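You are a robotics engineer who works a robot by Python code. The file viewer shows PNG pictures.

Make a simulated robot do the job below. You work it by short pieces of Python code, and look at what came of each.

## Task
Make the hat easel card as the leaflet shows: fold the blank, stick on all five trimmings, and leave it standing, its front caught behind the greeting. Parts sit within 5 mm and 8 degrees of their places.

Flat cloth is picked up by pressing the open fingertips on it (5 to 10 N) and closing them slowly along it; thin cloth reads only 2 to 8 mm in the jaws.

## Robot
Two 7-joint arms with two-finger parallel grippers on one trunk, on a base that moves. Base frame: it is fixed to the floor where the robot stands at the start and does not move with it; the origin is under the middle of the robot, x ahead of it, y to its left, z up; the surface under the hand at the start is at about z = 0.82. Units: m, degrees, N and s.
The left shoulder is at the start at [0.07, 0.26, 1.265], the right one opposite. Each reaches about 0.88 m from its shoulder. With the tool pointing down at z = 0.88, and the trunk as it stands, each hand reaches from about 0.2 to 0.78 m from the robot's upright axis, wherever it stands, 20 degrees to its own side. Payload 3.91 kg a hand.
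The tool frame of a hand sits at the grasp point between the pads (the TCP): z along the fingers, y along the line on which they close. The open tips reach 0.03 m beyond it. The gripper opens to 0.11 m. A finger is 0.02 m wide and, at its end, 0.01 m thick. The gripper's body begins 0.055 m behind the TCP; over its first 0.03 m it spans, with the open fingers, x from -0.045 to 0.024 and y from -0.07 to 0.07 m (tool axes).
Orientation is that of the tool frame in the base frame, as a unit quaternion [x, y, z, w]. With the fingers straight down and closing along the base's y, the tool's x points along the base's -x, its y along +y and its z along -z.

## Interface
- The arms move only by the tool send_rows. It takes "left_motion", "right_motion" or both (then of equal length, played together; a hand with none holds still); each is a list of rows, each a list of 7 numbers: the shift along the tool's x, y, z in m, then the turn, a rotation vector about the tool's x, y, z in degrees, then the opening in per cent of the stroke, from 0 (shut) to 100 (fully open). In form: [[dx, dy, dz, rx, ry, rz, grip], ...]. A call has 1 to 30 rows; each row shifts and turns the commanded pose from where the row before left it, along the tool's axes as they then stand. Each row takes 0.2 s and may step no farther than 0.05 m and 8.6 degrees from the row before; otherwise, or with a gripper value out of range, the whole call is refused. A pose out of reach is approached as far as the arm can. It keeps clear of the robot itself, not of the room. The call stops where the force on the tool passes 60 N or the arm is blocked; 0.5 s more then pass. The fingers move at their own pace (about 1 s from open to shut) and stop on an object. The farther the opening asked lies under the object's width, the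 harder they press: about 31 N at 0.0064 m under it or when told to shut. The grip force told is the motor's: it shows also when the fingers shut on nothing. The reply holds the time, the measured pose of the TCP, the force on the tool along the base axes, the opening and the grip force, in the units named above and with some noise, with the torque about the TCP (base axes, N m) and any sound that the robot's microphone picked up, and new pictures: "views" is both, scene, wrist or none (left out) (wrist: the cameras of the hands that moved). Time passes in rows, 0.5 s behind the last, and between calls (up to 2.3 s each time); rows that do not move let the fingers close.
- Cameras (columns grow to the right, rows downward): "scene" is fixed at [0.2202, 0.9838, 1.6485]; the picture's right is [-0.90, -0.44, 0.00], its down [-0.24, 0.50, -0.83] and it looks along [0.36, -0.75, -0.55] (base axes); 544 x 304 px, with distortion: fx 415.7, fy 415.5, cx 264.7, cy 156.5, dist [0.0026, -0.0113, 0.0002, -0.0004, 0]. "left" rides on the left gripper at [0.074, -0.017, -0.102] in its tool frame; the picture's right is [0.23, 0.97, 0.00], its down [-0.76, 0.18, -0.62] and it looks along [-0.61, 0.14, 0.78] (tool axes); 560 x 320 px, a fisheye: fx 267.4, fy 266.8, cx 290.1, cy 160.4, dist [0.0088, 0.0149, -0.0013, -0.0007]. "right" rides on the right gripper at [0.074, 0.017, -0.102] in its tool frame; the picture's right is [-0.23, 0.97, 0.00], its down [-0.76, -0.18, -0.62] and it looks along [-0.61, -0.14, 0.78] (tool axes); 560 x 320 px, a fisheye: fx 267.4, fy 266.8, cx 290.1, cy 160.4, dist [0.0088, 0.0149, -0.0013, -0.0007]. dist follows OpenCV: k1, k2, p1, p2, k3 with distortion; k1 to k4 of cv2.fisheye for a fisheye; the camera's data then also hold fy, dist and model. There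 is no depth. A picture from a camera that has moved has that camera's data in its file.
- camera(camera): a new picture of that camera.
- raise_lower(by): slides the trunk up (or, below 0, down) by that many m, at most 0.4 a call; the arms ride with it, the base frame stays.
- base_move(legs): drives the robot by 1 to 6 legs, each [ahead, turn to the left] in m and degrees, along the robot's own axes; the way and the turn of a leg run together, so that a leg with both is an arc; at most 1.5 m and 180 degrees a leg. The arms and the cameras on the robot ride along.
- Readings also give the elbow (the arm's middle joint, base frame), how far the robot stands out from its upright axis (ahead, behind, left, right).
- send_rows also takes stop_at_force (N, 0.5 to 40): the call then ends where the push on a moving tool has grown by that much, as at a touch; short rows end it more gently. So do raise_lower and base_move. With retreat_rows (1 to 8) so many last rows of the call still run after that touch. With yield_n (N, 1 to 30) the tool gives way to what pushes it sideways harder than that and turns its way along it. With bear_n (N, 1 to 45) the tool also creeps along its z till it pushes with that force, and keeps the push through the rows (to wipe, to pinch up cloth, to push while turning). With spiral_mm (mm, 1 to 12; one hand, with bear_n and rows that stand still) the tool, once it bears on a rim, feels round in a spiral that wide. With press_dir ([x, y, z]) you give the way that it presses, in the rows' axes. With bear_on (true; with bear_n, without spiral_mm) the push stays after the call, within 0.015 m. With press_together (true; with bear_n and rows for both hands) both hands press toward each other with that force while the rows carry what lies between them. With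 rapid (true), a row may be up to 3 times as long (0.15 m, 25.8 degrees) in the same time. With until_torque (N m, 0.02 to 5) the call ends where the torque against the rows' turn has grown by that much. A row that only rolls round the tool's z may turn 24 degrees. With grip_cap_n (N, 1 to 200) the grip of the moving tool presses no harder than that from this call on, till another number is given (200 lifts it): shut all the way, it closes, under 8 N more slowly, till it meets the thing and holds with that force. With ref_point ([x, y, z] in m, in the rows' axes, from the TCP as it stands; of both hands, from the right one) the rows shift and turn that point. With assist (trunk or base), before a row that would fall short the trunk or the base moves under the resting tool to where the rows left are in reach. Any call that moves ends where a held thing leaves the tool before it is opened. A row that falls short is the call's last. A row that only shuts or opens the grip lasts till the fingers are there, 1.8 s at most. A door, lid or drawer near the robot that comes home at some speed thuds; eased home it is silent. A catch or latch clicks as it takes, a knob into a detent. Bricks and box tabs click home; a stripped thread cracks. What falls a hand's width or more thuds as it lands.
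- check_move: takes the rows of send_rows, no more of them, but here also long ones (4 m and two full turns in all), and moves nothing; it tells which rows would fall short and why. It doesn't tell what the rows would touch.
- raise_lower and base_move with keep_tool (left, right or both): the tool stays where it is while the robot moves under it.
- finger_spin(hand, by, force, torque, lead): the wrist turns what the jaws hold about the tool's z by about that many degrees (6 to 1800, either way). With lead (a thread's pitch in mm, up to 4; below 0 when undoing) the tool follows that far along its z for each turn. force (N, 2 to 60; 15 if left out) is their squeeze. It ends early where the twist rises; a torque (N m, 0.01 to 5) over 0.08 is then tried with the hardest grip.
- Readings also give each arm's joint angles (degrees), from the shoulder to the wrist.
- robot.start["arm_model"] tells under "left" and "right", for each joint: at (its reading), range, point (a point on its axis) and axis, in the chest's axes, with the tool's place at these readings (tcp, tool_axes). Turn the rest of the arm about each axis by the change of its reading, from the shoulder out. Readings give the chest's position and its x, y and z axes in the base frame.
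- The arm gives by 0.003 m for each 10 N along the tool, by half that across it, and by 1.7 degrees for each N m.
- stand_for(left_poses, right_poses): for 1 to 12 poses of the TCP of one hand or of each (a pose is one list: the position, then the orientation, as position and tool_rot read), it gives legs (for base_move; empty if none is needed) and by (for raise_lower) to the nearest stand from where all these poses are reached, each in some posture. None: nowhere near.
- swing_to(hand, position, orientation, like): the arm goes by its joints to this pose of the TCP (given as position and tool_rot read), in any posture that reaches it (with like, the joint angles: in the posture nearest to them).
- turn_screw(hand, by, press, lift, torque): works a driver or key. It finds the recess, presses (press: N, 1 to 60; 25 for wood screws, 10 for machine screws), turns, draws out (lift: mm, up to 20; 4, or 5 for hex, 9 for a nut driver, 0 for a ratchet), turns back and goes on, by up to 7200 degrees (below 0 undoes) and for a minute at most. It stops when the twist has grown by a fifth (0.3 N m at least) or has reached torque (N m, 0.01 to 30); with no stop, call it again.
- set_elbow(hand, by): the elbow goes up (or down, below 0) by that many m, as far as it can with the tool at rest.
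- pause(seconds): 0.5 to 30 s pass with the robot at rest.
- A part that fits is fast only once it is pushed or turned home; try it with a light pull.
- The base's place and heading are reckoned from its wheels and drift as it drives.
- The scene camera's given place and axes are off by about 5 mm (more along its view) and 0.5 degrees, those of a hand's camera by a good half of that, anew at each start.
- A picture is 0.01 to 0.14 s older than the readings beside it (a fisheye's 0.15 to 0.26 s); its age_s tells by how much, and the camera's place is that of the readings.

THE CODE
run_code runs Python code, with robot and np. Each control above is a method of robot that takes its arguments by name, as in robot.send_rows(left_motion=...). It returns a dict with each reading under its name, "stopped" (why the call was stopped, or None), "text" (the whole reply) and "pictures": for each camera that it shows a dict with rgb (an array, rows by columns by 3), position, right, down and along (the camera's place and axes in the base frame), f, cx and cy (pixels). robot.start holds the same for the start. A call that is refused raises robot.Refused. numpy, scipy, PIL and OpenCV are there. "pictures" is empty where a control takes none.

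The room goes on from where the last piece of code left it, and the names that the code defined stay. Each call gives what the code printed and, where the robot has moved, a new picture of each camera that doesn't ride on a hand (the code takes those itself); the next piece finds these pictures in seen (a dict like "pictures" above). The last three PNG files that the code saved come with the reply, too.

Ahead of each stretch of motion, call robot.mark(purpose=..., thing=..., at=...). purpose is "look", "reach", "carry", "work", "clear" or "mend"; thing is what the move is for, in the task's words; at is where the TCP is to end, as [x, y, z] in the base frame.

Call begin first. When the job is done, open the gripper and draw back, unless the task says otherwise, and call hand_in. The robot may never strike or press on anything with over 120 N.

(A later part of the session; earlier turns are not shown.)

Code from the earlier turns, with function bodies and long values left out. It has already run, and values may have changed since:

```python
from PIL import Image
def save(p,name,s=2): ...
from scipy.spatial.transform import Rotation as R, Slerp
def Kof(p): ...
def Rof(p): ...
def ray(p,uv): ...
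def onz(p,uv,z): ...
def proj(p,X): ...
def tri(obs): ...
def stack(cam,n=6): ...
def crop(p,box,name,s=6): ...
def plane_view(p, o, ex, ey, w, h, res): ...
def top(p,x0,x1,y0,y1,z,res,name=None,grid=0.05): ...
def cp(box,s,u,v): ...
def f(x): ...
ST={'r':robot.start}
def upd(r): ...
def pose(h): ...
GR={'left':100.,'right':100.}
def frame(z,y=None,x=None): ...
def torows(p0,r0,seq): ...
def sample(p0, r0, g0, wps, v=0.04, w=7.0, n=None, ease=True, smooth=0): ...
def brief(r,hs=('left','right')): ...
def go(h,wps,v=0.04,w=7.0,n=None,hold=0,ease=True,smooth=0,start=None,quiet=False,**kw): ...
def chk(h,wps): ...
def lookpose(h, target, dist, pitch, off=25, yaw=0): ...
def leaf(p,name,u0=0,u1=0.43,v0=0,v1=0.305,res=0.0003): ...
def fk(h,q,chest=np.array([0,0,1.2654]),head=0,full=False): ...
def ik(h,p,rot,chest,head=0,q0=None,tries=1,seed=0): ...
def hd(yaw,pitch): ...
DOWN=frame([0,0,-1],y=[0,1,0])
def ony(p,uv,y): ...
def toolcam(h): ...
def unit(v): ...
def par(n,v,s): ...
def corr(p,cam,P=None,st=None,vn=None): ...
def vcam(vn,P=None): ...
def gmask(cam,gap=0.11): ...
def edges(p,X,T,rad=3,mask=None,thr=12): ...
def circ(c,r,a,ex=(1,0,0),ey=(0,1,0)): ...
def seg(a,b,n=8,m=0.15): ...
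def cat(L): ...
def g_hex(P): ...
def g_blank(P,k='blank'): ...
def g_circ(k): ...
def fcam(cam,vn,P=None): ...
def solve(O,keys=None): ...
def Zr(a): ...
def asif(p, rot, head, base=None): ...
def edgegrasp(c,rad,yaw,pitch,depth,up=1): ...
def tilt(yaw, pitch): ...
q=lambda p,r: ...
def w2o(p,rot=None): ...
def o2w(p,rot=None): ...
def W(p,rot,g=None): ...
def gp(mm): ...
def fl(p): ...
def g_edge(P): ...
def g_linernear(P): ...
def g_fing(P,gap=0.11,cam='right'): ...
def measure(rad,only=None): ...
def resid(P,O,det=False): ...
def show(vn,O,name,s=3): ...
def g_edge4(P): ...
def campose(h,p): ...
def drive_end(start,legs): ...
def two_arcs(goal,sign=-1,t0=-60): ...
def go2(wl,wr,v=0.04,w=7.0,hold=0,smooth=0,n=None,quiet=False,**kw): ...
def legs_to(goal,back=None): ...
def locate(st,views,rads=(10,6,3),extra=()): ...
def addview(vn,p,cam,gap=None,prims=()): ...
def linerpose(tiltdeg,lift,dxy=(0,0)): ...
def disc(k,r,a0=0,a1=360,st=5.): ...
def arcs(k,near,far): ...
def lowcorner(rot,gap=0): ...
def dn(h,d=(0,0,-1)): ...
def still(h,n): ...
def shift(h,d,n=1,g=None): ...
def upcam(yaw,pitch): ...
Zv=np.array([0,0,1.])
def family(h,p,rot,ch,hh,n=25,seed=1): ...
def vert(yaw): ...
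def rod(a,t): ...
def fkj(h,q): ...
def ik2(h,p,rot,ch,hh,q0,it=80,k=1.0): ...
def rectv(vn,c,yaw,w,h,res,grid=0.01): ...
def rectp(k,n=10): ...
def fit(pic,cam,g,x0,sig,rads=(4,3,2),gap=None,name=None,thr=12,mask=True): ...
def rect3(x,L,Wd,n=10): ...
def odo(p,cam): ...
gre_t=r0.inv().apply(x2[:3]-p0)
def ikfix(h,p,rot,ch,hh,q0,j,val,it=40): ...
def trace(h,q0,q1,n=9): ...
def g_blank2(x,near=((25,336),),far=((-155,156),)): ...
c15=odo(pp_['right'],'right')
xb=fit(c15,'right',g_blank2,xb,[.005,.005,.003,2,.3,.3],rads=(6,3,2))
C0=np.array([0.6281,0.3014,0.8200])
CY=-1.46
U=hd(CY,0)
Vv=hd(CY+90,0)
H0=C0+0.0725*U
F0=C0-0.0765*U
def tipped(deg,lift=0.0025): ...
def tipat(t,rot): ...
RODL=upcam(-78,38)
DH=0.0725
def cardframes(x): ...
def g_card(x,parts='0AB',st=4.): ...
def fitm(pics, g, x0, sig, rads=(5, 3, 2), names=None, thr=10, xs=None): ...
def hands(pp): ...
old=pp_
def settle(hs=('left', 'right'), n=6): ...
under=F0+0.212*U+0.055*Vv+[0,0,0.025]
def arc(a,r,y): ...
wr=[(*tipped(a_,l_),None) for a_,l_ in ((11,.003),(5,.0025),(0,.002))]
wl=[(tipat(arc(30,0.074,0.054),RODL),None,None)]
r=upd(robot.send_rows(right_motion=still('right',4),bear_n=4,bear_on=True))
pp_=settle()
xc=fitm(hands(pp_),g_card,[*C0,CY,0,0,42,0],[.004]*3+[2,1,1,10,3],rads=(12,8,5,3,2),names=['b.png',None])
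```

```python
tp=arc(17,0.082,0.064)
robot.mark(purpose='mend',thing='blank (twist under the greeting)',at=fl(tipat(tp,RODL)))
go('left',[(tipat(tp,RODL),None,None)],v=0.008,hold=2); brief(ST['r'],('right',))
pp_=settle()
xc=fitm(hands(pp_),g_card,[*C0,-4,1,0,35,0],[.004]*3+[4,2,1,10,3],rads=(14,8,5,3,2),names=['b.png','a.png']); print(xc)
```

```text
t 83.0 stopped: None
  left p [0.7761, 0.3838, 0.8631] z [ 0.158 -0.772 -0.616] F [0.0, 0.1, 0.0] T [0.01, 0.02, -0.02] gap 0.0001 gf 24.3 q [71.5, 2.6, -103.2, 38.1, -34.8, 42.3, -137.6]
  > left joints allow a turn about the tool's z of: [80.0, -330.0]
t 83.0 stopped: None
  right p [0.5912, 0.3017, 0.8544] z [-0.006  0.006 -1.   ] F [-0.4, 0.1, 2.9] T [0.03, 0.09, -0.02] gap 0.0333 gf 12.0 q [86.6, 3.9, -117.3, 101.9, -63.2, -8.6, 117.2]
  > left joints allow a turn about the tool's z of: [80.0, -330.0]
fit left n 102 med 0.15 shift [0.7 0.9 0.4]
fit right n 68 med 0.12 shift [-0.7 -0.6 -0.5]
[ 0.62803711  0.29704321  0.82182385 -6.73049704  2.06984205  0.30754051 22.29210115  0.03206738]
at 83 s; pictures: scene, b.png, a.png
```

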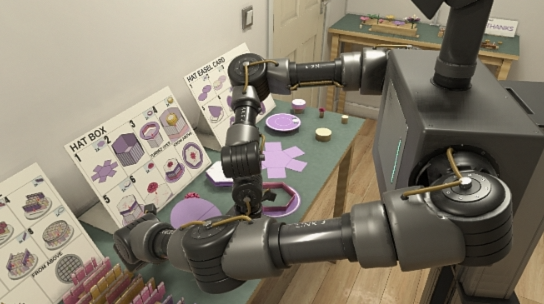

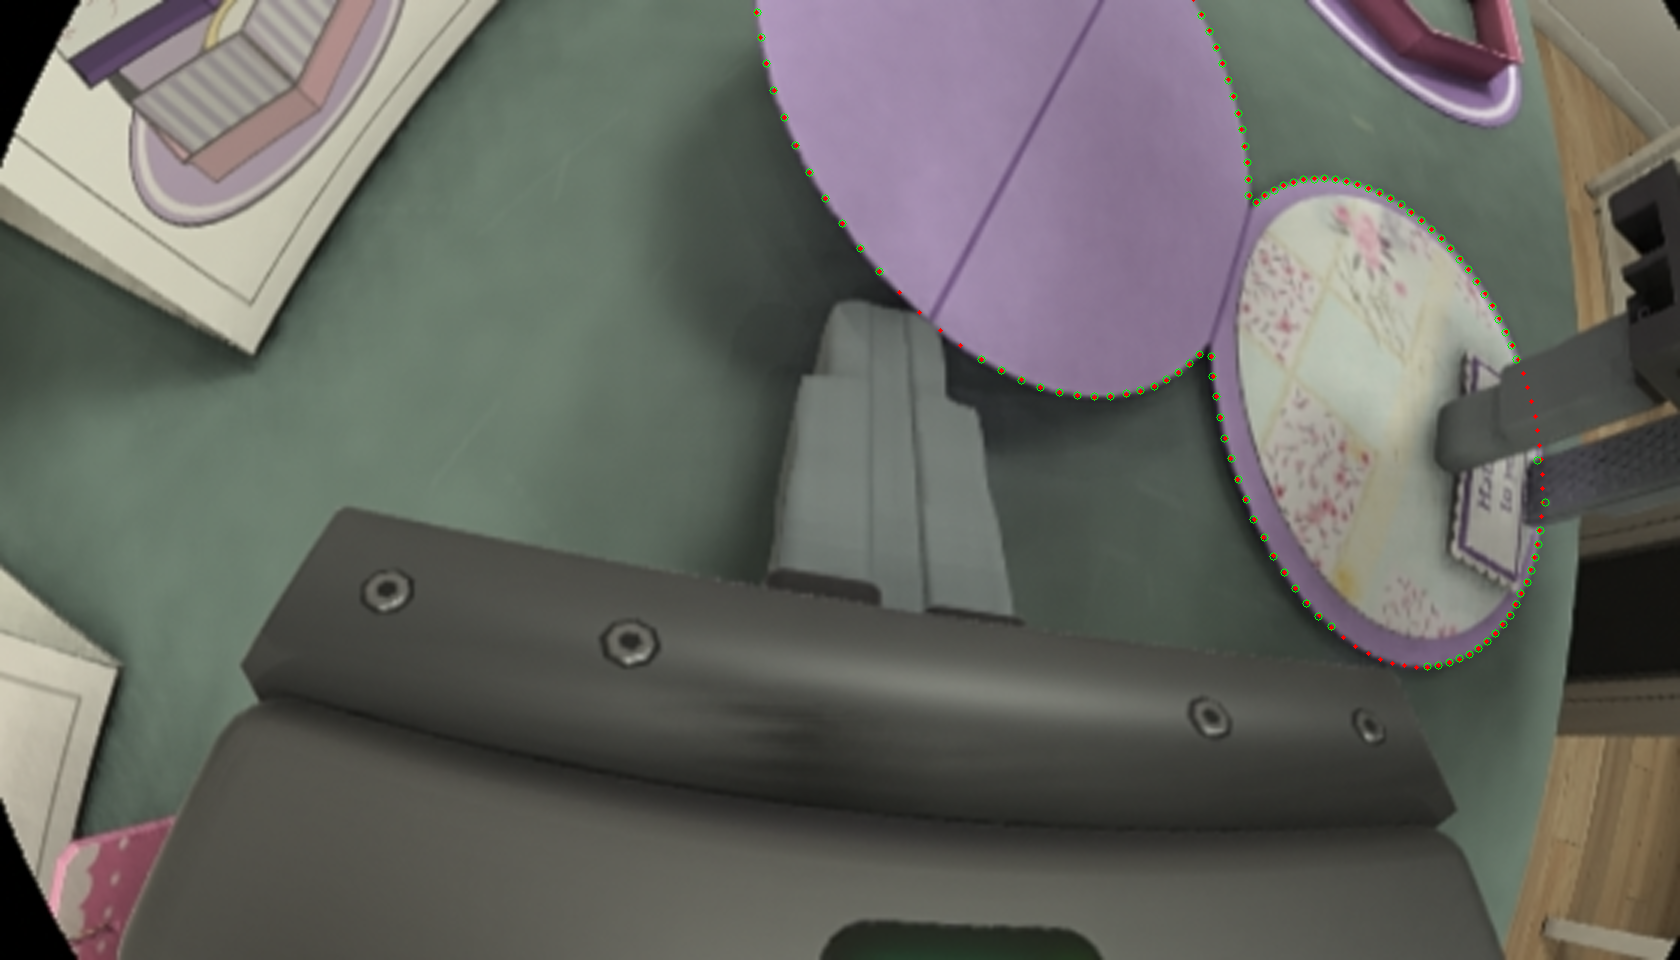

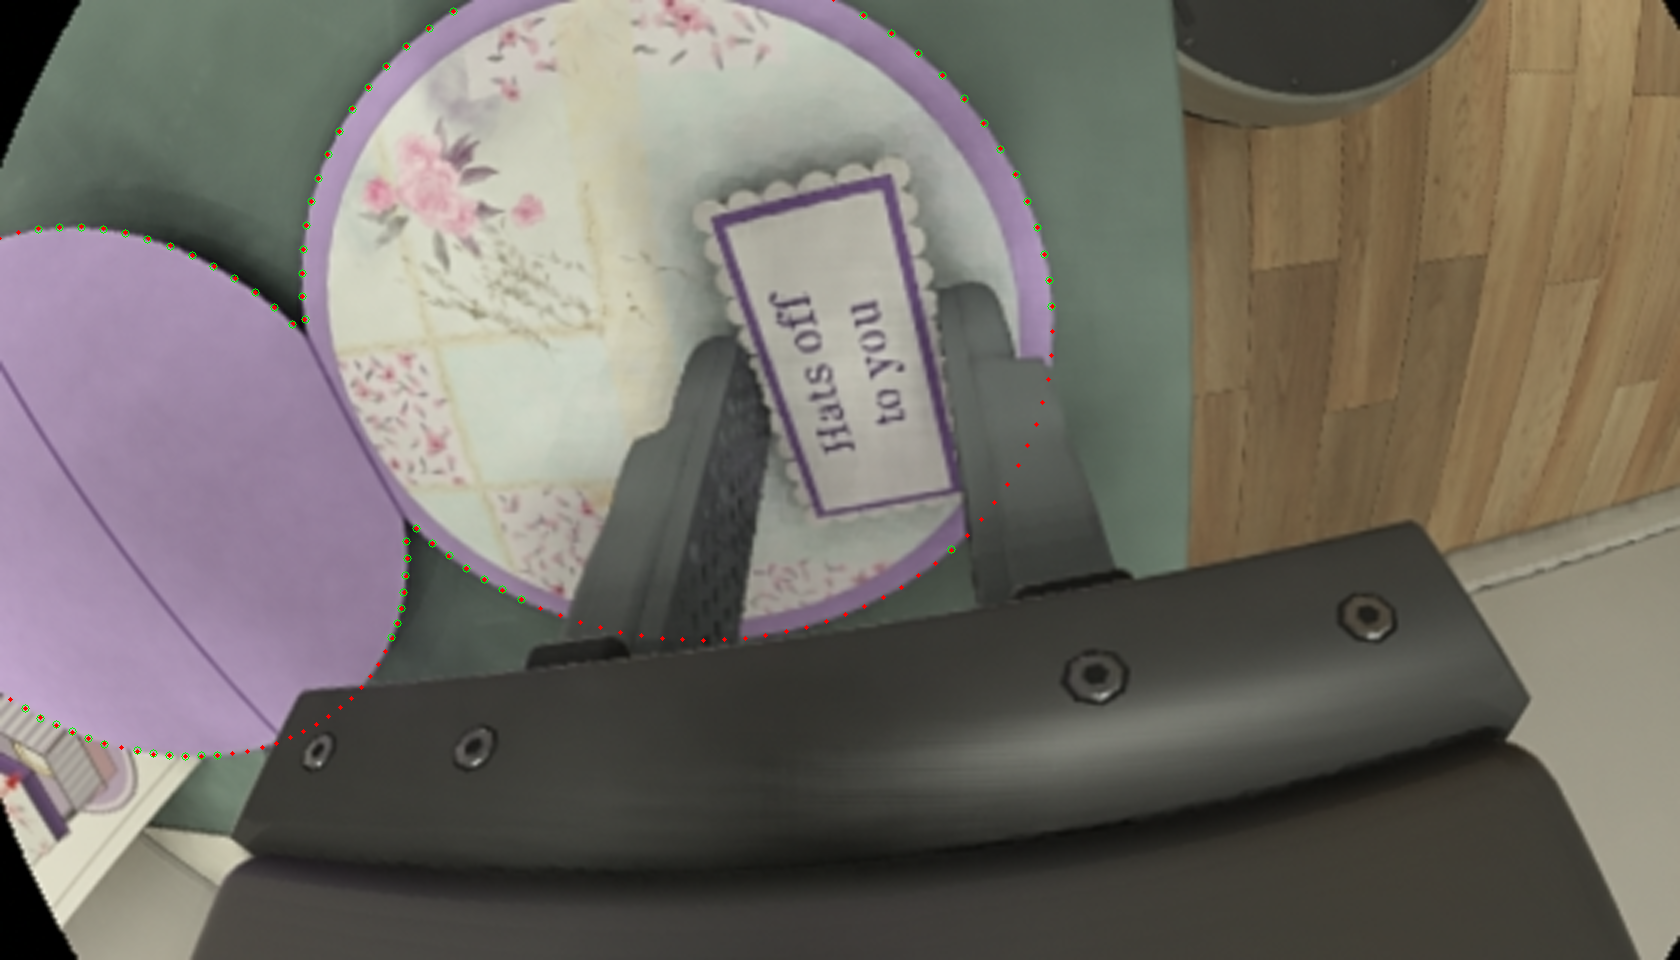

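```python
def relgreet(pic,x0,show_=None):
    c=odo(pic,'right'); p,r_=campose('right',pic)
    x=fitm([(c,'right')],g_card,x0,[.004]*3+[3,2,1,8,.5],rads=(5,3,2))
    xg=fit(c,'right',lambda x:rect3(x,0.062,0.026),[*(p+r_.apply(gre_t)),np.degrees(np.arctan2(*r_.apply([0,-1,0])[[1,0]]))],[.003,.003,.003,3],rads=(2,1.5,1.5))
    cc,T,_,_,_=cardframes(x); print('card',x.round(4)); print('greeting rel mm',(T.inv().apply(xg[:3]-cc)*1000).round(1),'yaw',round(xg[3]-x[3],2))
    im=plane_view(c,cc+T.apply([0.085,0.085,0]),T.apply([0,-1,0]),T.apply([-1,0,0]),0.17,0.17,0.00022)
    return x,xg,im
xr,xg,im1=relgreet(pp_['right'],xc)
T0=Zr(xb[3]); im0=plane_view(c15,xb[:3]+T0.apply([0.085,0.085,0]),T0.apply([0,-1,0]),T0.apply([-1,0,0]),0.17,0.17,0.00022)
Image.fromarray(np.hstack([im0,im1])).save('a.png')
```

```text
fit right n 69 med 0.09 shift [-0. -0. -0.]
fit n 45 med 0.1
card [ 0.6287  0.2976  0.8222 -6.7929  2.2028  0.09   22.2108 -0.0073]
greeting rel mm [-37.9   0.4   8.4] yaw 5.46
at 83 s; pictures: a.png
```

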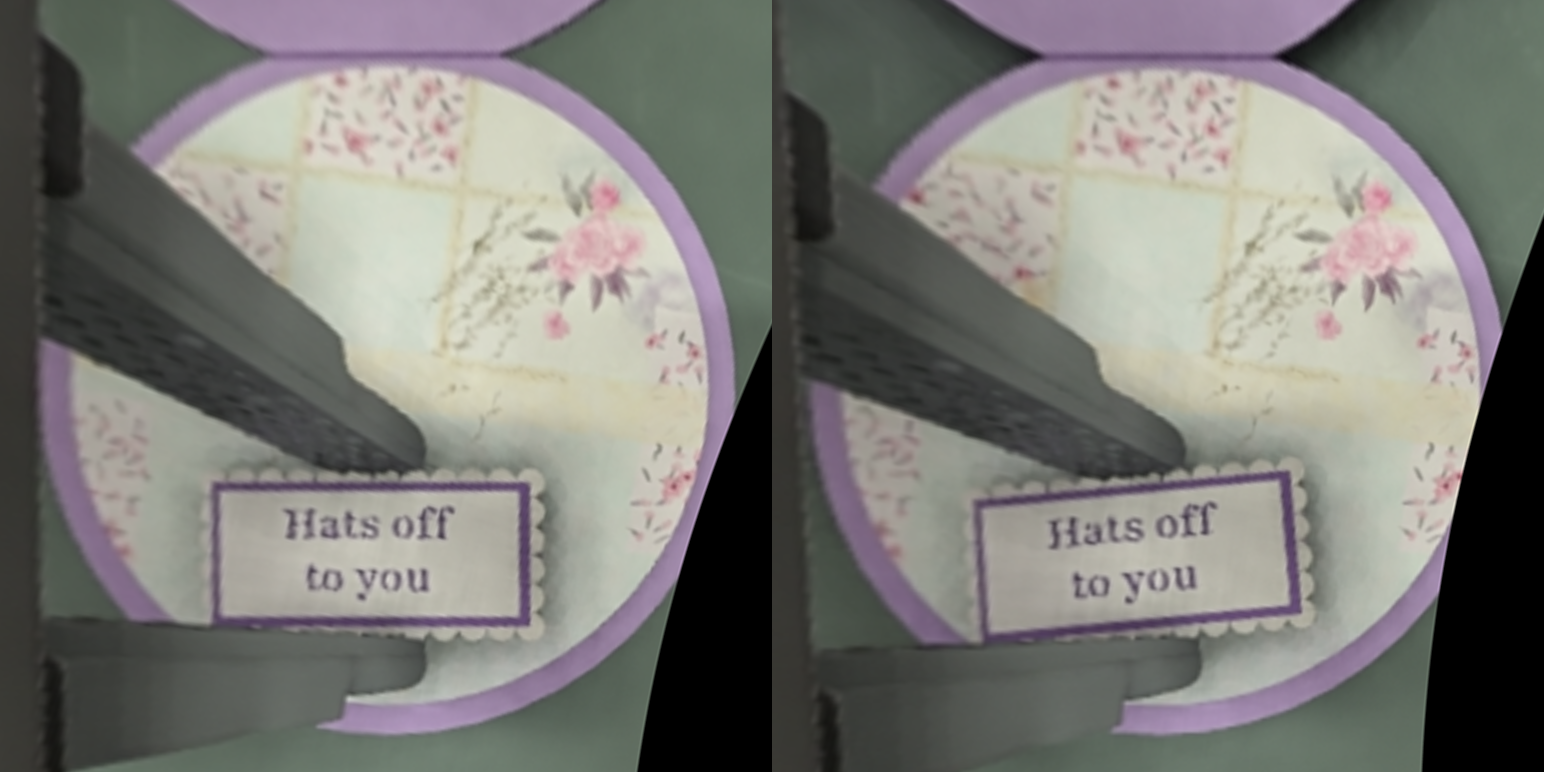

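```python
cc,T,ridge,TA,TB=cardframes(xc); Uc=hd(xc[3],0); Vc=hd(xc[3]+90,0)
HL=upcam(-80,40); hp=cc+0.022*Uc+0.050*Vc; hp[2]=0.8205
hpt=hp-HL.apply([-0.0095,0,0.03])
pl0,rl0=pose('left')
wl=[(pl0+0.025*Vc+[0,0,0.003],None,None),(pl0+0.03*Vc-0.05*Uc+[0,0,0.018],None,None),(hpt+[0,0.006,0.022],HL,None),(hpt+[0,0,0.008],HL,None)]
chk('left',wl)
robot.mark(purpose='mend',thing='greeting',at=fl(hpt))
go('left',wl,v=0.025,smooth=1)
r=upd(robot.send_rows(left_motion=still('left',8),bear_n=7,bear_on=True,press_dir=dn('left'))); brief(r)
pp_=settle(); xr,xg,im1=relgreet(pp_['right'],xc); save(pp_['left'],'b.png',2); Image.fromarray(im1).save('a.png')
```

```text
every row is in reach
t 85.2 stopped: None
  left p [0.6531, 0.3591, 0.8543] z [ 0.136 -0.757 -0.64 ] F [-0.2, -0.1, -1.1] T [-0.02, 0.01, 0.0] gap 0.0001 gf 23.8 q [66.0, 20.7, -96.3, 81.5, -34.3, 14.4, -132.4]
  > left joints allow a turn about the tool's z of: [70.0, -330.0]
t 87.0 stopped: None
  left p [0.6525, 0.359, 0.849] z [ 0.142 -0.761 -0.633] F [-0.2, 0.9, 8.2] T [-0.1, -0.05, -0.02] gap 0.0001 gf 23.8 q [65.4, 20.5, -96.5, 80.3, -33.7, 15.1, -133.3]
  right p [0.5898, 0.3013, 0.8524] z [-0.001  0.004 -1.   ] F [1.7, 1.1, 3.2] T [-0.02, -0.02, -0.02] gap 0.0333 gf 11.6 q [86.4, 3.7, -117.4, 101.7, -63.2, -9.0, 117.2]
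  > left joints allow a turn about the tool's z of: [70.0, -330.0]
fit right n 67 med 0.12 shift [0.  0.  0.1]
fit n 44 med 0.1
card [ 0.6277  0.2967  0.8198 -8.0767  0.4853  0.0195 25.3821  0.1229]
greeting rel mm [-38.2   0.1   8. ] yaw 6.62
at 87 s; pictures: scene, b.png, a.png
```

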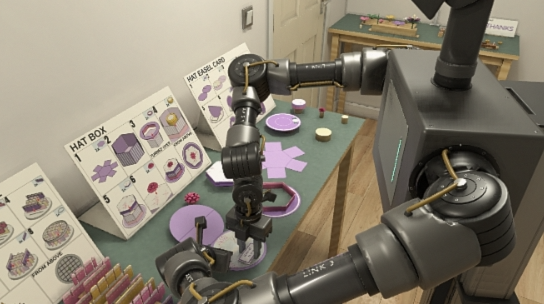

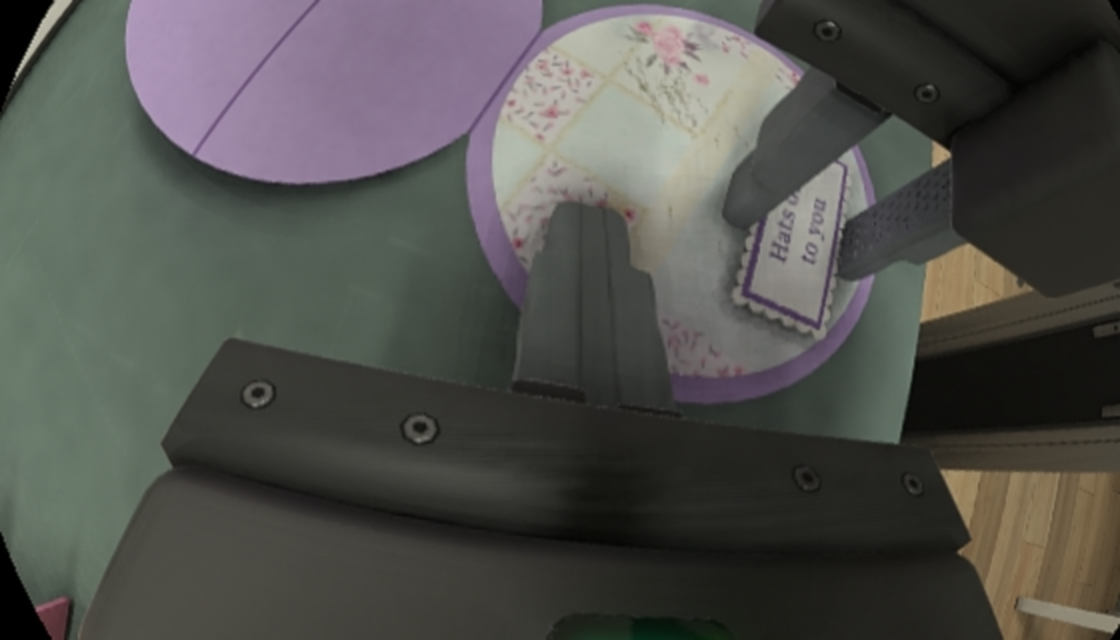

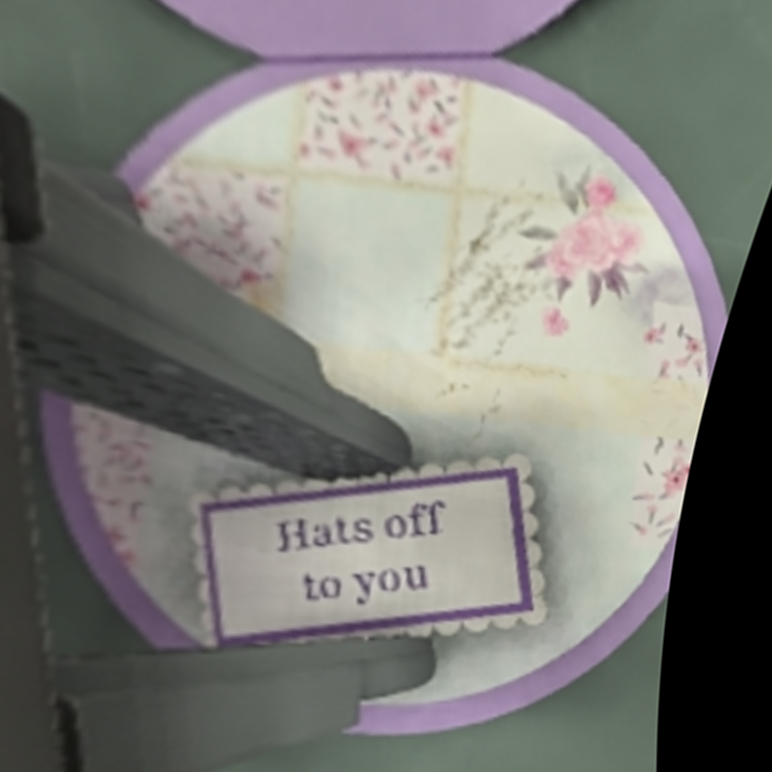

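```python
r=upd(robot.send_rows(right_motion=[[0,0,0,0,0,1.1,0]]*6+still('right',2),bear_n=2)); brief(r)
pp_=settle(); xr,xg,im1=relgreet(pp_['right'],xr); Image.fromarray(im1).save('a.png')
```

```text
t 88.8 stopped: None
  left p [0.6524, 0.3589, 0.849] z [ 0.14  -0.759 -0.636] F [0.5, -0.5, 6.4] T [-0.11, -0.01, -0.01] gap 0.0001 gf 24.3 q [65.4, 20.5, -96.5, 80.3, -33.7, 15.1, -133.3]
  right p [0.5894, 0.301, 0.8524] z [-0.003  0.003 -1.   ] F [0.0, -0.3, 1.9] T [-0.01, 0.0, 0.03] gap 0.0331 gf 12.4 q [85.7, 4.1, -116.4, 101.6, -64.1, -9.4, 123.4]
  > right joints allow a turn about the tool's z of: [50.0, -300.0]
fit right n 54 med 0.1 shift [ 0.1  0.  -0. ]
fit n 44 med 0.1
card [ 0.6265  0.2965  0.8202 -8.7725  0.1993  0.011  26.0518  0.1531]
greeting rel mm [-37.7  -0.5   7.4] yaw 1.89
at 89 s; pictures: scene, a.png
```

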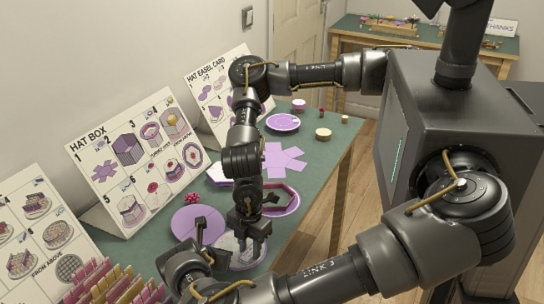

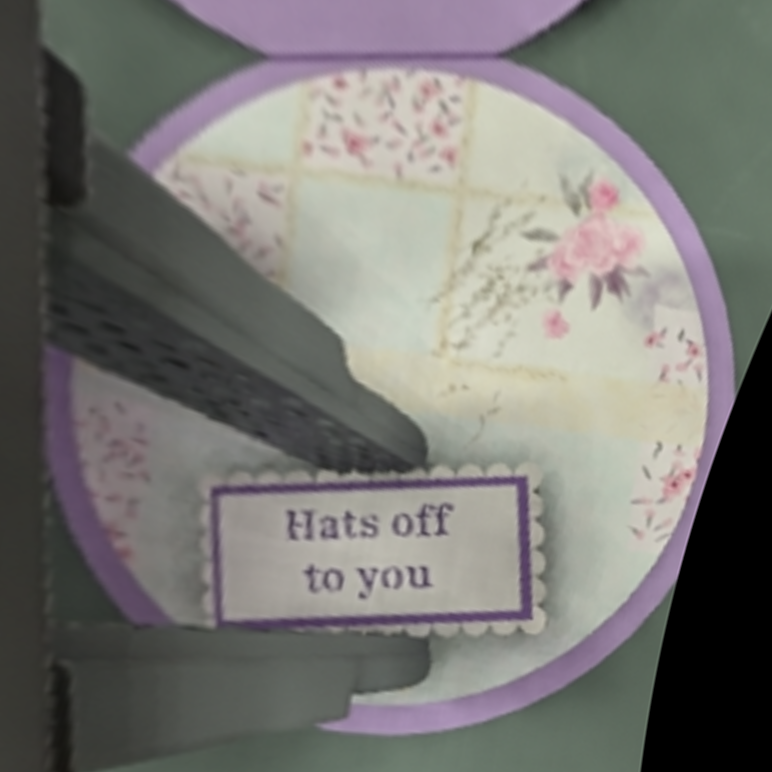

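```python
r=upd(robot.send_rows(right_motion=[[0,0,0,0,0,0.7,0]]*3+still('right',1),bear_n=2))
r=upd(robot.send_rows(right_motion=still('right',11),bear_n=14)); brief(r)
pp_=settle(); xr,xg,im1=relgreet(pp_['right'],xr); Image.fromarray(im1).save('a.png')
```

```text
t 92.2 stopped: None
  left p [0.6515, 0.3595, 0.8484] z [ 0.139 -0.76  -0.635] F [1.1, 0.3, 6.1] T [-0.1, -0.03, -0.03] gap 0.0001 gf 23.3 q [65.4, 20.4, -96.5, 80.3, -33.6, 15.1, -133.3]
  right p [0.5894, 0.3013, 0.852] z [ 0.003  0.005 -1.   ] F [0.7, -1.9, 15.4] T [-0.04, 0.04, 0.09] gap 0.0331 gf 12.3 q [85.4, 4.1, -116.1, 101.3, -64.6, -9.6, 125.0]
  > right joints allow a turn about the tool's z of: [50.0, -310.0]
fit right n 55 med 0.1 shift [-0. -0.  0.]
fit n 44 med 0.15
card [ 0.6265  0.2967  0.8198 -8.6545  0.2794 -0.1329 25.8775  0.173 ]
greeting rel mm [-37.5  -0.4   7.8] yaw -0.27
at 92 s; pictures: scene, a.png
```

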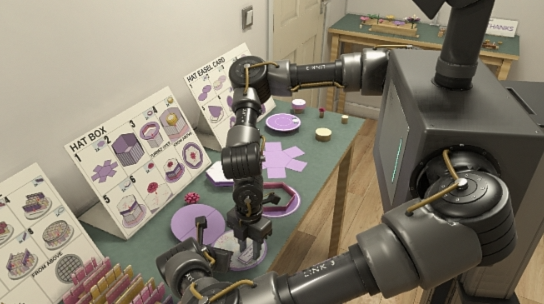

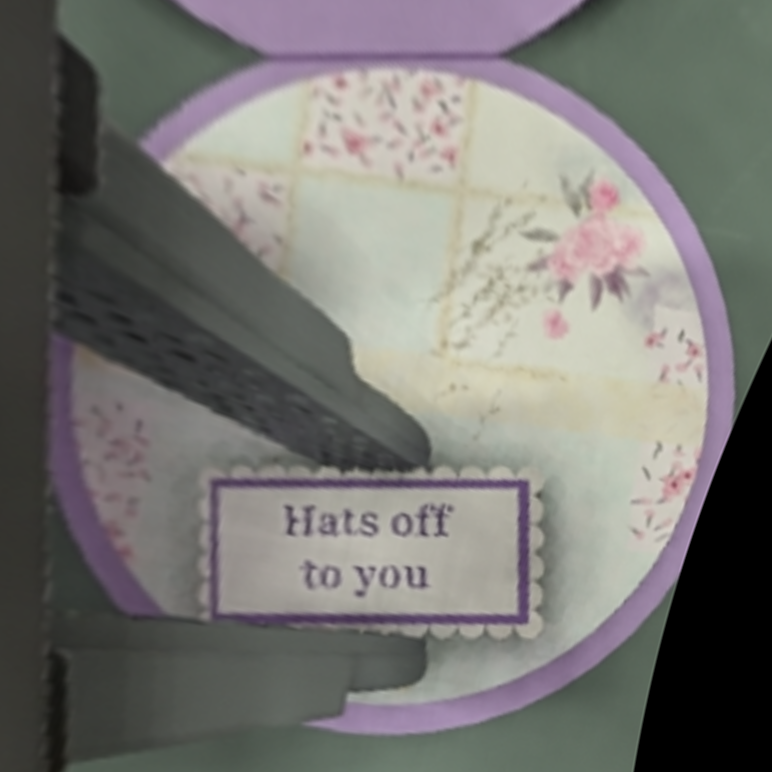

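```python
xc=xr.copy(); xc[4]=xc[5]=0; xc[2]=0.8202
def setcard(x):
    global C0,CY,U,Vv,H0
    C0=np.array([x[0],x[1],0.8202]); CY=x[3]; U=hd(CY,0); Vv=hd(CY+90,0); H0=C0+DH*U
setcard(xc)
def cpt(u,v,h=0): return C0+u*U+v*Vv+h*Zv
r=ST['r']; ch=np.array(r['chest position']); hh=r['robot x, y, heading'][2]
for yw,pt in ((65,42),(75,42),(85,42),(75,50)):
    HR=upcam(CY+yw,pt); hr=cpt(-0.040,-0.050,0.0006)-HR.apply([-0.0095,0,0.03])
    print(yw,pt,ik2('right',hr,HR,ch,hh,r['right_joint angles']))
    pr0,rr0=pose('right')
    chk('right',[(pr0+[0,0,.02],None,None),(hr+[0,0.01,0.05],Slerp([0,1],R.concatenate([rr0,HR]))(0.6),None),(hr+[0,0,0.02],HR,None),(hr,HR,None)])
```

```text
65 42 (array([  81.,  -16., -147.,  129.,  -84.,  -93.,   60.]), 115.6, 0, array([0.62, 0.21, 1.18]))
right hand would fall short: row 3, 4 (row 3: joint 2, 3, 5 at its end (1 is at the shoulder); short by 0.027 m and 53.0 degrees; another posture of the arm reaches the last pose; with assist the robot looks for a place from which the rows are in reach)
75 42 (array([  85.,  -22., -147.,  132.,  -84., -103.,   77.]), 221.9, 0, array([0.59, 0.25, 1.21]))
right hand would fall short: row 3, 4 (row 3: joint 3, 5 at its end (1 is at the shoulder); short by 0.025 m and 53.0 degrees; another posture of the arm reaches the last pose; with assist the robot looks for a place from which the rows are in reach)
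85 42 (array([  87.,  -23., -147.,  131.,  -84., -115.,   87.]), 289.9, 0, array([0.59, 0.25, 1.22]))
right hand would fall short: row 3 (row 3: the arm can't take that pose from this posture; short by 0.024 m and 54.0 degrees; another posture of the arm reaches the last pose; with assist the robot looks for a place from which the rows are in reach)
75 50 (array([  56.,   41., -103.,  127.,  -18.,  -53.,  -98.]), 0.0, 17, array([ 0.63, -0.14,  1.09]))
every row is in reach
at 92 s; pictures: scene
```

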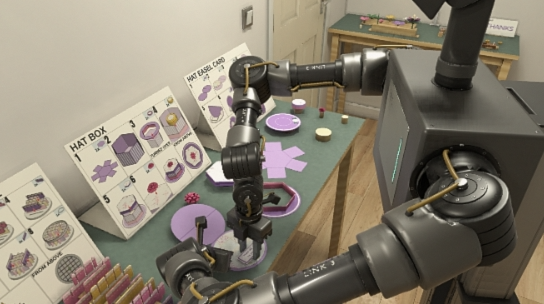

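```python
def sidecam(yaw,pitch,s_=1): return frame(hd(yaw,pitch),x=hd(yaw-90*s_,0))
for yw,pt in ((70,45),(80,45),(75,50)):
    HR=sidecam(CY+yw,pt); lc_=lowcorner(HR); lc_[0]=0; hr=cpt(-0.040,-0.050,0.0006)-HR.apply(lc_)
    print(yw,pt,lc_,ik2('right',hr,HR,ch,hh,[80,20,-110,110,-40,-30,20]))
    pr0,rr0=pose('right')
    chk('right',[(pr0+[0,0,.022],None,None),(hr+[0,0.012,0.045],Slerp([0,1],R.concatenate([rr0,HR]))(0.6),None),(hr+[0,0,0.018],HR,None),(hr,HR,None),(hr+[0,-0.02,0.04],HR,None),(cpt(0.03,-0.01,0.175),Zr(CY+180)*DOWN,None),(cpt(-0.025,-0.01,0.07),Zr(CY+180)*DOWN,None)])
RODL=upcam(CY-72,38)
def cardtop(a,v):  # rod tip so that it lies under the card at hinge angle a
    return None
for a_,r_,v_ in ((12,0.10,0.056),(40,0.085,0.052),(80,0.08,0.052),(135,0.075,0.052)):
    print(ik2('left',tipat(arc(a_,r_,v_),RODL),RODL,ch,hh,r['left_joint angles']))
```

```text
70 45 [0.    0.009 0.03 ] (array([ 43.,  43., -96., 128.,   0., -56., -28.]), 0.0, 16, array([ 0.59, -0.17,  1.04]))
every row is in reach
80 45 [0.    0.009 0.03 ] (array([ 48.,  45., -97., 126., -10., -45., -25.]), 0.0, 18, array([ 0.6 , -0.18,  1.07]))
every row is in reach
75 50 [0.    0.009 0.03 ] (array([ 52.,  41., -97., 127., -21., -53.,  -9.]), 0.0, 17, array([ 0.62, -0.15,  1.07]))
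every row is in reach
(array([  71.,   -8., -125.,   21.,   -8.,   57., -113.]), 0.0, 15, array([0.5 , 0.51, 1.13]))
(array([  76.,    4., -108.,   50.,  -28.,   39., -127.]), 0.0, 27, array([0.5 , 0.6 , 1.16]))
(array([  76.,   15., -101.,   72.,  -32.,   26., -126.]), 0.0, 38, array([0.47, 0.66, 1.17]))
(array([  71.,   24.,  -99.,   86.,  -32.,   17., -128.]), 0.0, 44, array([0.43, 0.7 , 1.14]))
at 92 s; pictures: scene
```

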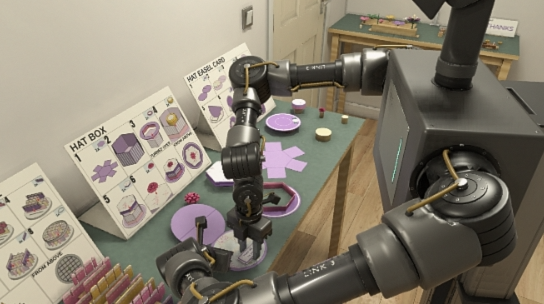

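```python
HR=sidecam(CY+72,45); hr=cpt(-0.040,-0.0515,0.0006)-HR.apply([0,0.009,0.03])
robot.mark(purpose='clear',thing='greeting',at=fl(pose('right')[0]+[0,0,0.025]))
r=upd(robot.send_rows(right_motion=shift('right',[0,0,0.0035],1)+[[0,0,0,0,0,0,gp(44)]]*2)); GR['right']=gp(44); brief(r,('right',))
pr0,rr0=pose('right'); pl0,rl0=pose('left')
wr=[(pr0+[0,0,.024],None,None),(hr+[0,0.012,0.05],Slerp([0,1],R.concatenate([rr0,HR]))(0.55),0),(hr+[0,0,0.022],HR,0),(hr+[0,0,0.007],HR,0)]
sb=arc(9,0.095,0.095)+[0,0,0.004]
wl=[(pl0+[0,0.008,0.018],None,None),(pl0+0.05*Vv+0.04*U+[0,0,0.025],None,None),(tipat(sb,RODL),RODL,None)]
robot.mark(purpose='reach',thing='blank (hold the base, get under the far circle)',at=fl(hr))
go2(wl,wr,smooth=1,w=7.5,hold=2)
pp_=settle(); save(pp_['right'],'a.png',2)
xc=fitm(hands(pp_),g_card,xc,[.003]*3+[2,.5,.5,4,1],rads=(6,3,2),names=['b.png','a.png']); print(xc, pose('right')[0]-hr)
```

```text
t 93.1 stopped: None
  right p [0.5895, 0.3014, 0.852] z [-0.001  0.004 -1.   ] F [2.2, -1.1, 5.4] T [-0.03, 0.05, 0.04] gap 0.0443 gf 0.0 q [85.3, 4.2, -115.9, 101.5, -64.7, -9.7, 125.6]
  > right joints allow a turn about the tool's z of: [50.0, -310.0]
t 96.4 stopped: None
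  left p [0.798, 0.3907, 0.8533] z [ 0.125 -0.774 -0.621] F [-0.4, 0.1, 0.5] T [0.01, 0.01, -0.02] gap 0.0001 gf 24.2 q [68.7, -9.2, -124.3, 11.4, -14.0, 65.1, -120.2]
  right p [0.5738, 0.2382, 0.8532] z [ 0.311  0.632 -0.71 ] F [0.3, 1.1, 0.6] T [0.0, 0.01, 0.05] gap 0.0002 gf 21.6 q [49.2, 43.8, -102.1, 128.8, -0.6, -54.2, -24.0]
  > left hand out of reach, approached as far as the arm can: row 14 (row 14: the arm is stretched; short by 0.005 m and 0.0 degrees)
  > left joints allow a turn about the tool's z of: [70.0, -290.0]
  > right joints allow a turn about the tool's z of: [200.0, -150.0]
fit left n 105 med 0.12 shift [0.9 0.2 0.9]
fit right n 43 med 0.12 shift [-0.3 -0.4 -0.9]
[ 0.62167251  0.29845599  0.82034807 -9.49317872  0.24420656  0.09460951 12.78848825  0.17304287] [ 0.00088537 -0.00015287  0.00491284]
at 96 s; pictures: scene, b.png, a.png
```

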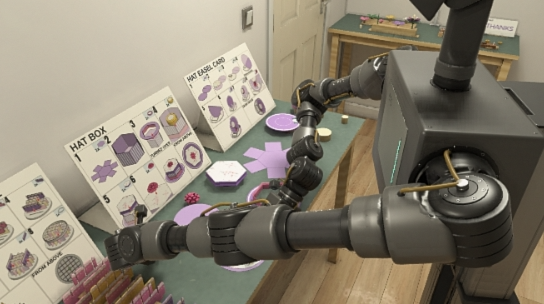

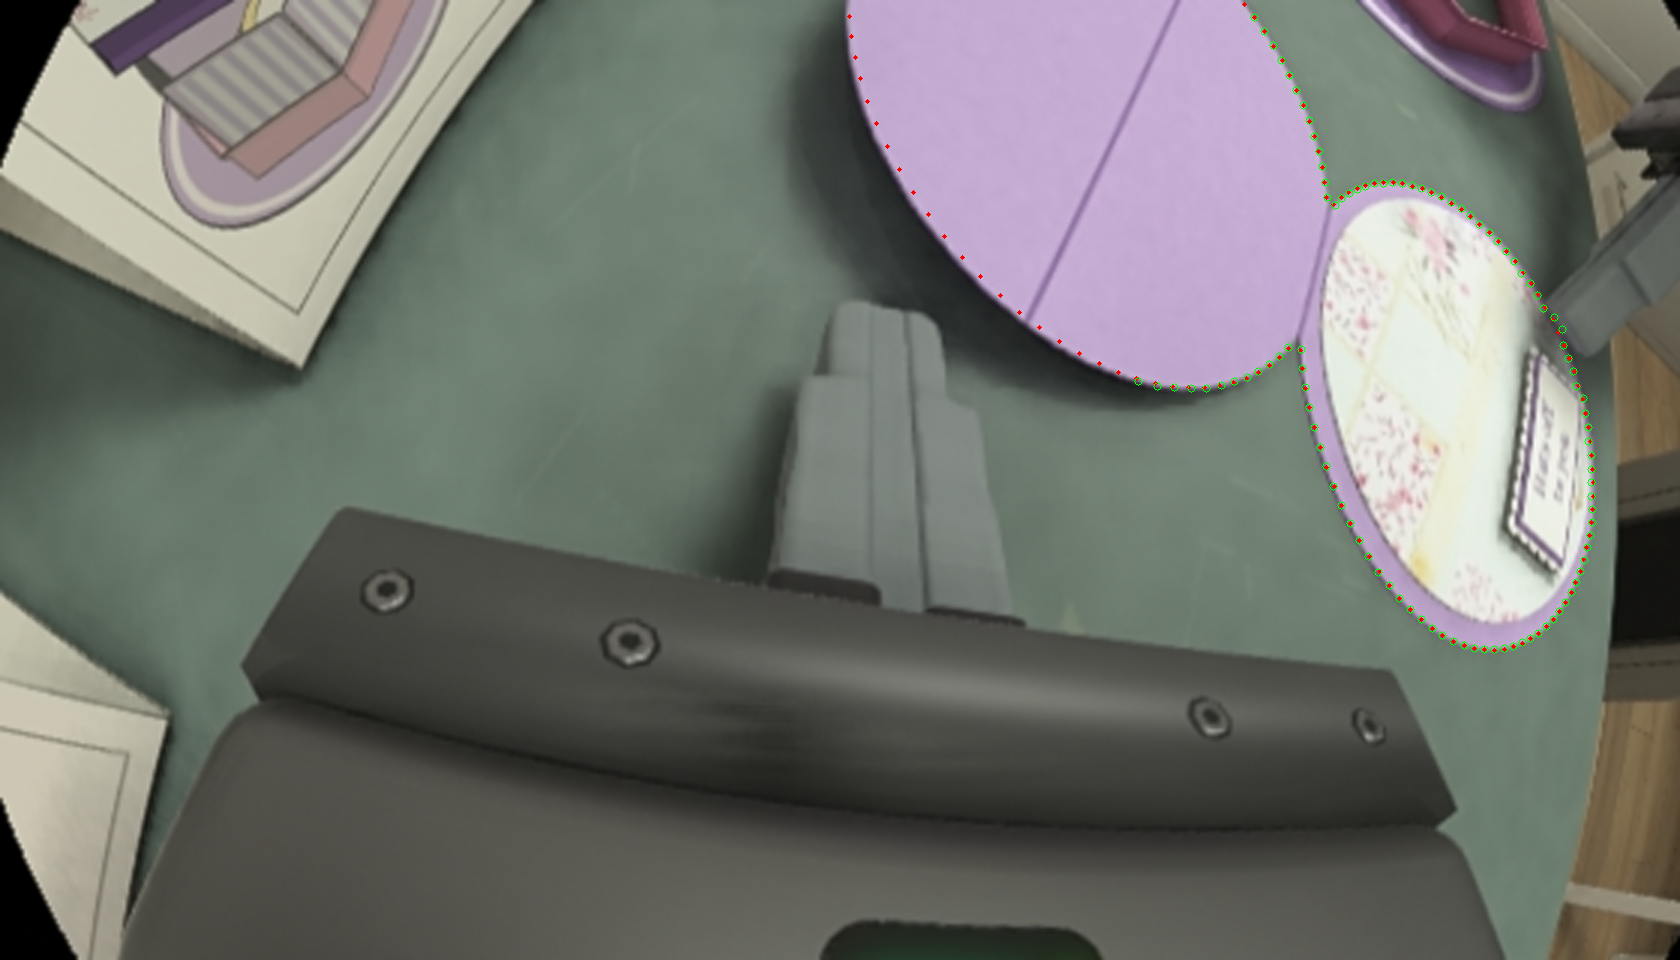

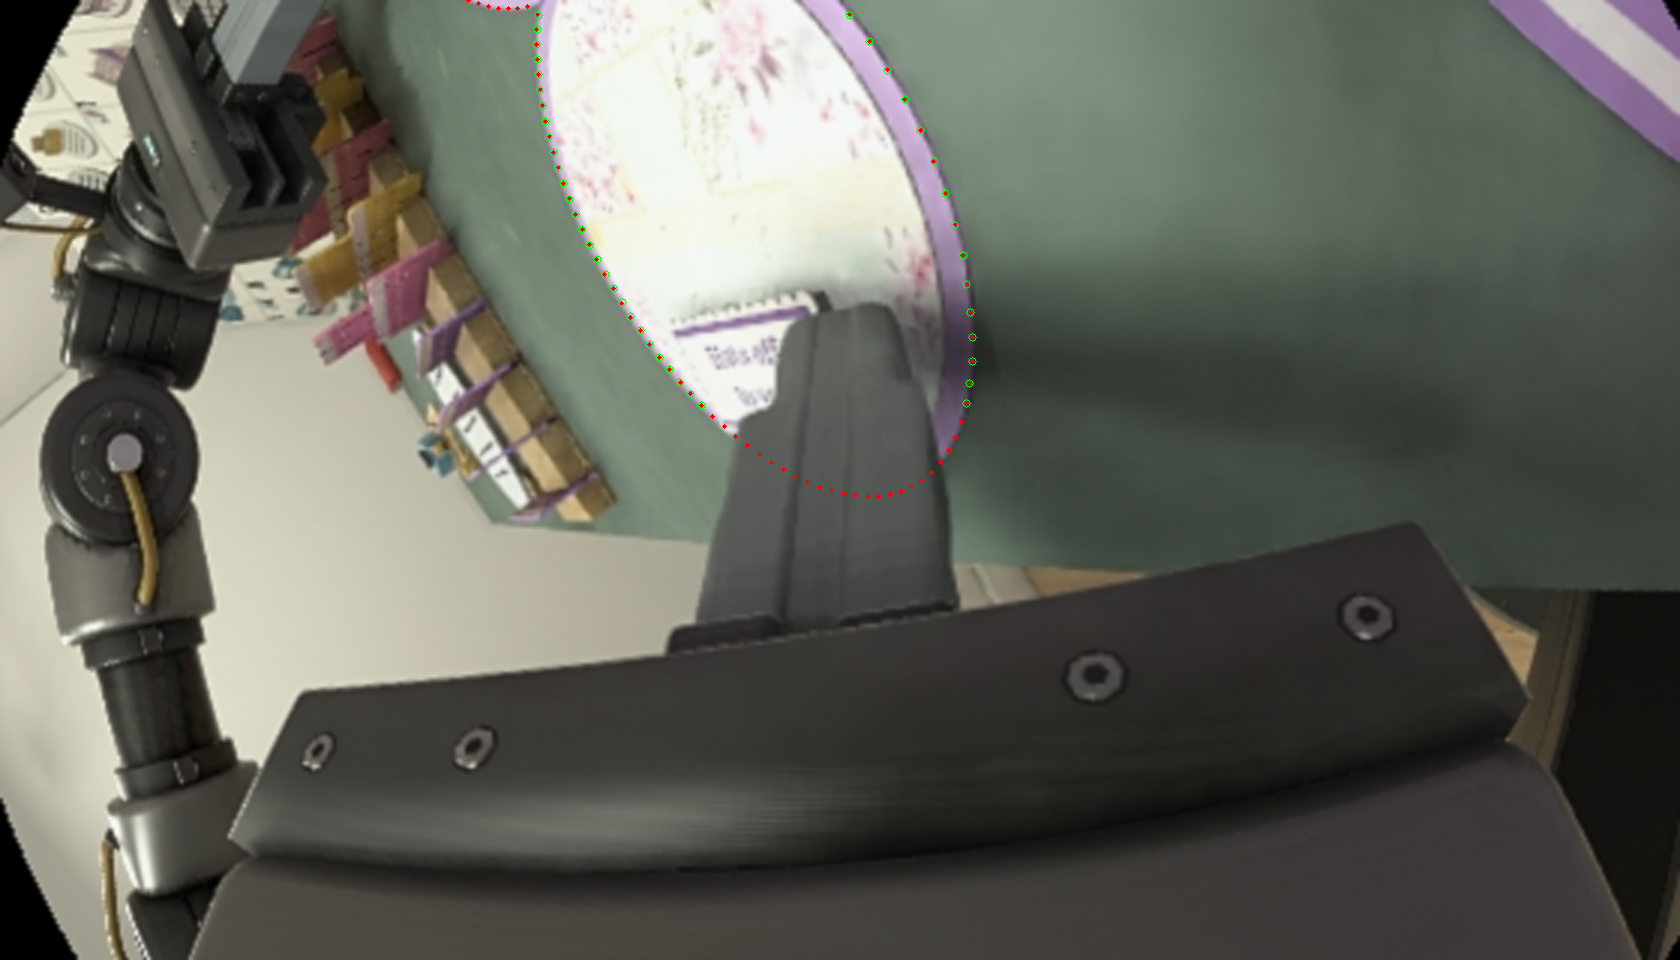

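```python
best=None
for a0 in (4,9,18,25):
    x_=fitm(hands(pp_),g_card,[*xc[:6],a0,0],[.004]*3+[3,1.5,1,10,3],rads=(8,5,3,2)); print(x_)
S4=stack('scene',6); crop(S4,(140,150,330,300),'a.png',7); save(pp_['left'],'b.png',3)
```

```text
fit left n 125 med 0.12 shift [0.7 0.2 1.1]
fit right n 43 med 0.12 shift [-0.6 -0.2 -1.1]
[ 0.62127782  0.29835456  0.82044915 -9.57827945  0.29642694 -0.03447142 10.99589001  1.34379407]
fit left n 125 med 0.12 shift [0.7 0.2 1.1]
fit right n 43 med 0.12 shift [-0.6 -0.2 -1.1]
[ 0.62127828  0.29835272  0.82045052 -9.5767483   0.29522234 -0.03515171 11.00677231  1.32785591]
fit left n 125 med 0.12 shift [0.7 0.2 1.1]
fit right n 43 med 0.13 shift [-0.6 -0.2 -1.1]
[ 0.6212805   0.29835005  0.82045378 -9.57372749  0.29409209 -0.03550781 11.02469164  1.3022    ]
fit left n 125 med 0.13 shift [0.7 0.2 1.1]
fit right n 43 med 0.12 shift [-0.6 -0.2 -1.1]
[ 0.62127994  0.29834774  0.82045404 -9.57186195  0.29173935 -0.03721512 11.04079162  1.27764231]
at 96 s; pictures: a.png, b.png
```

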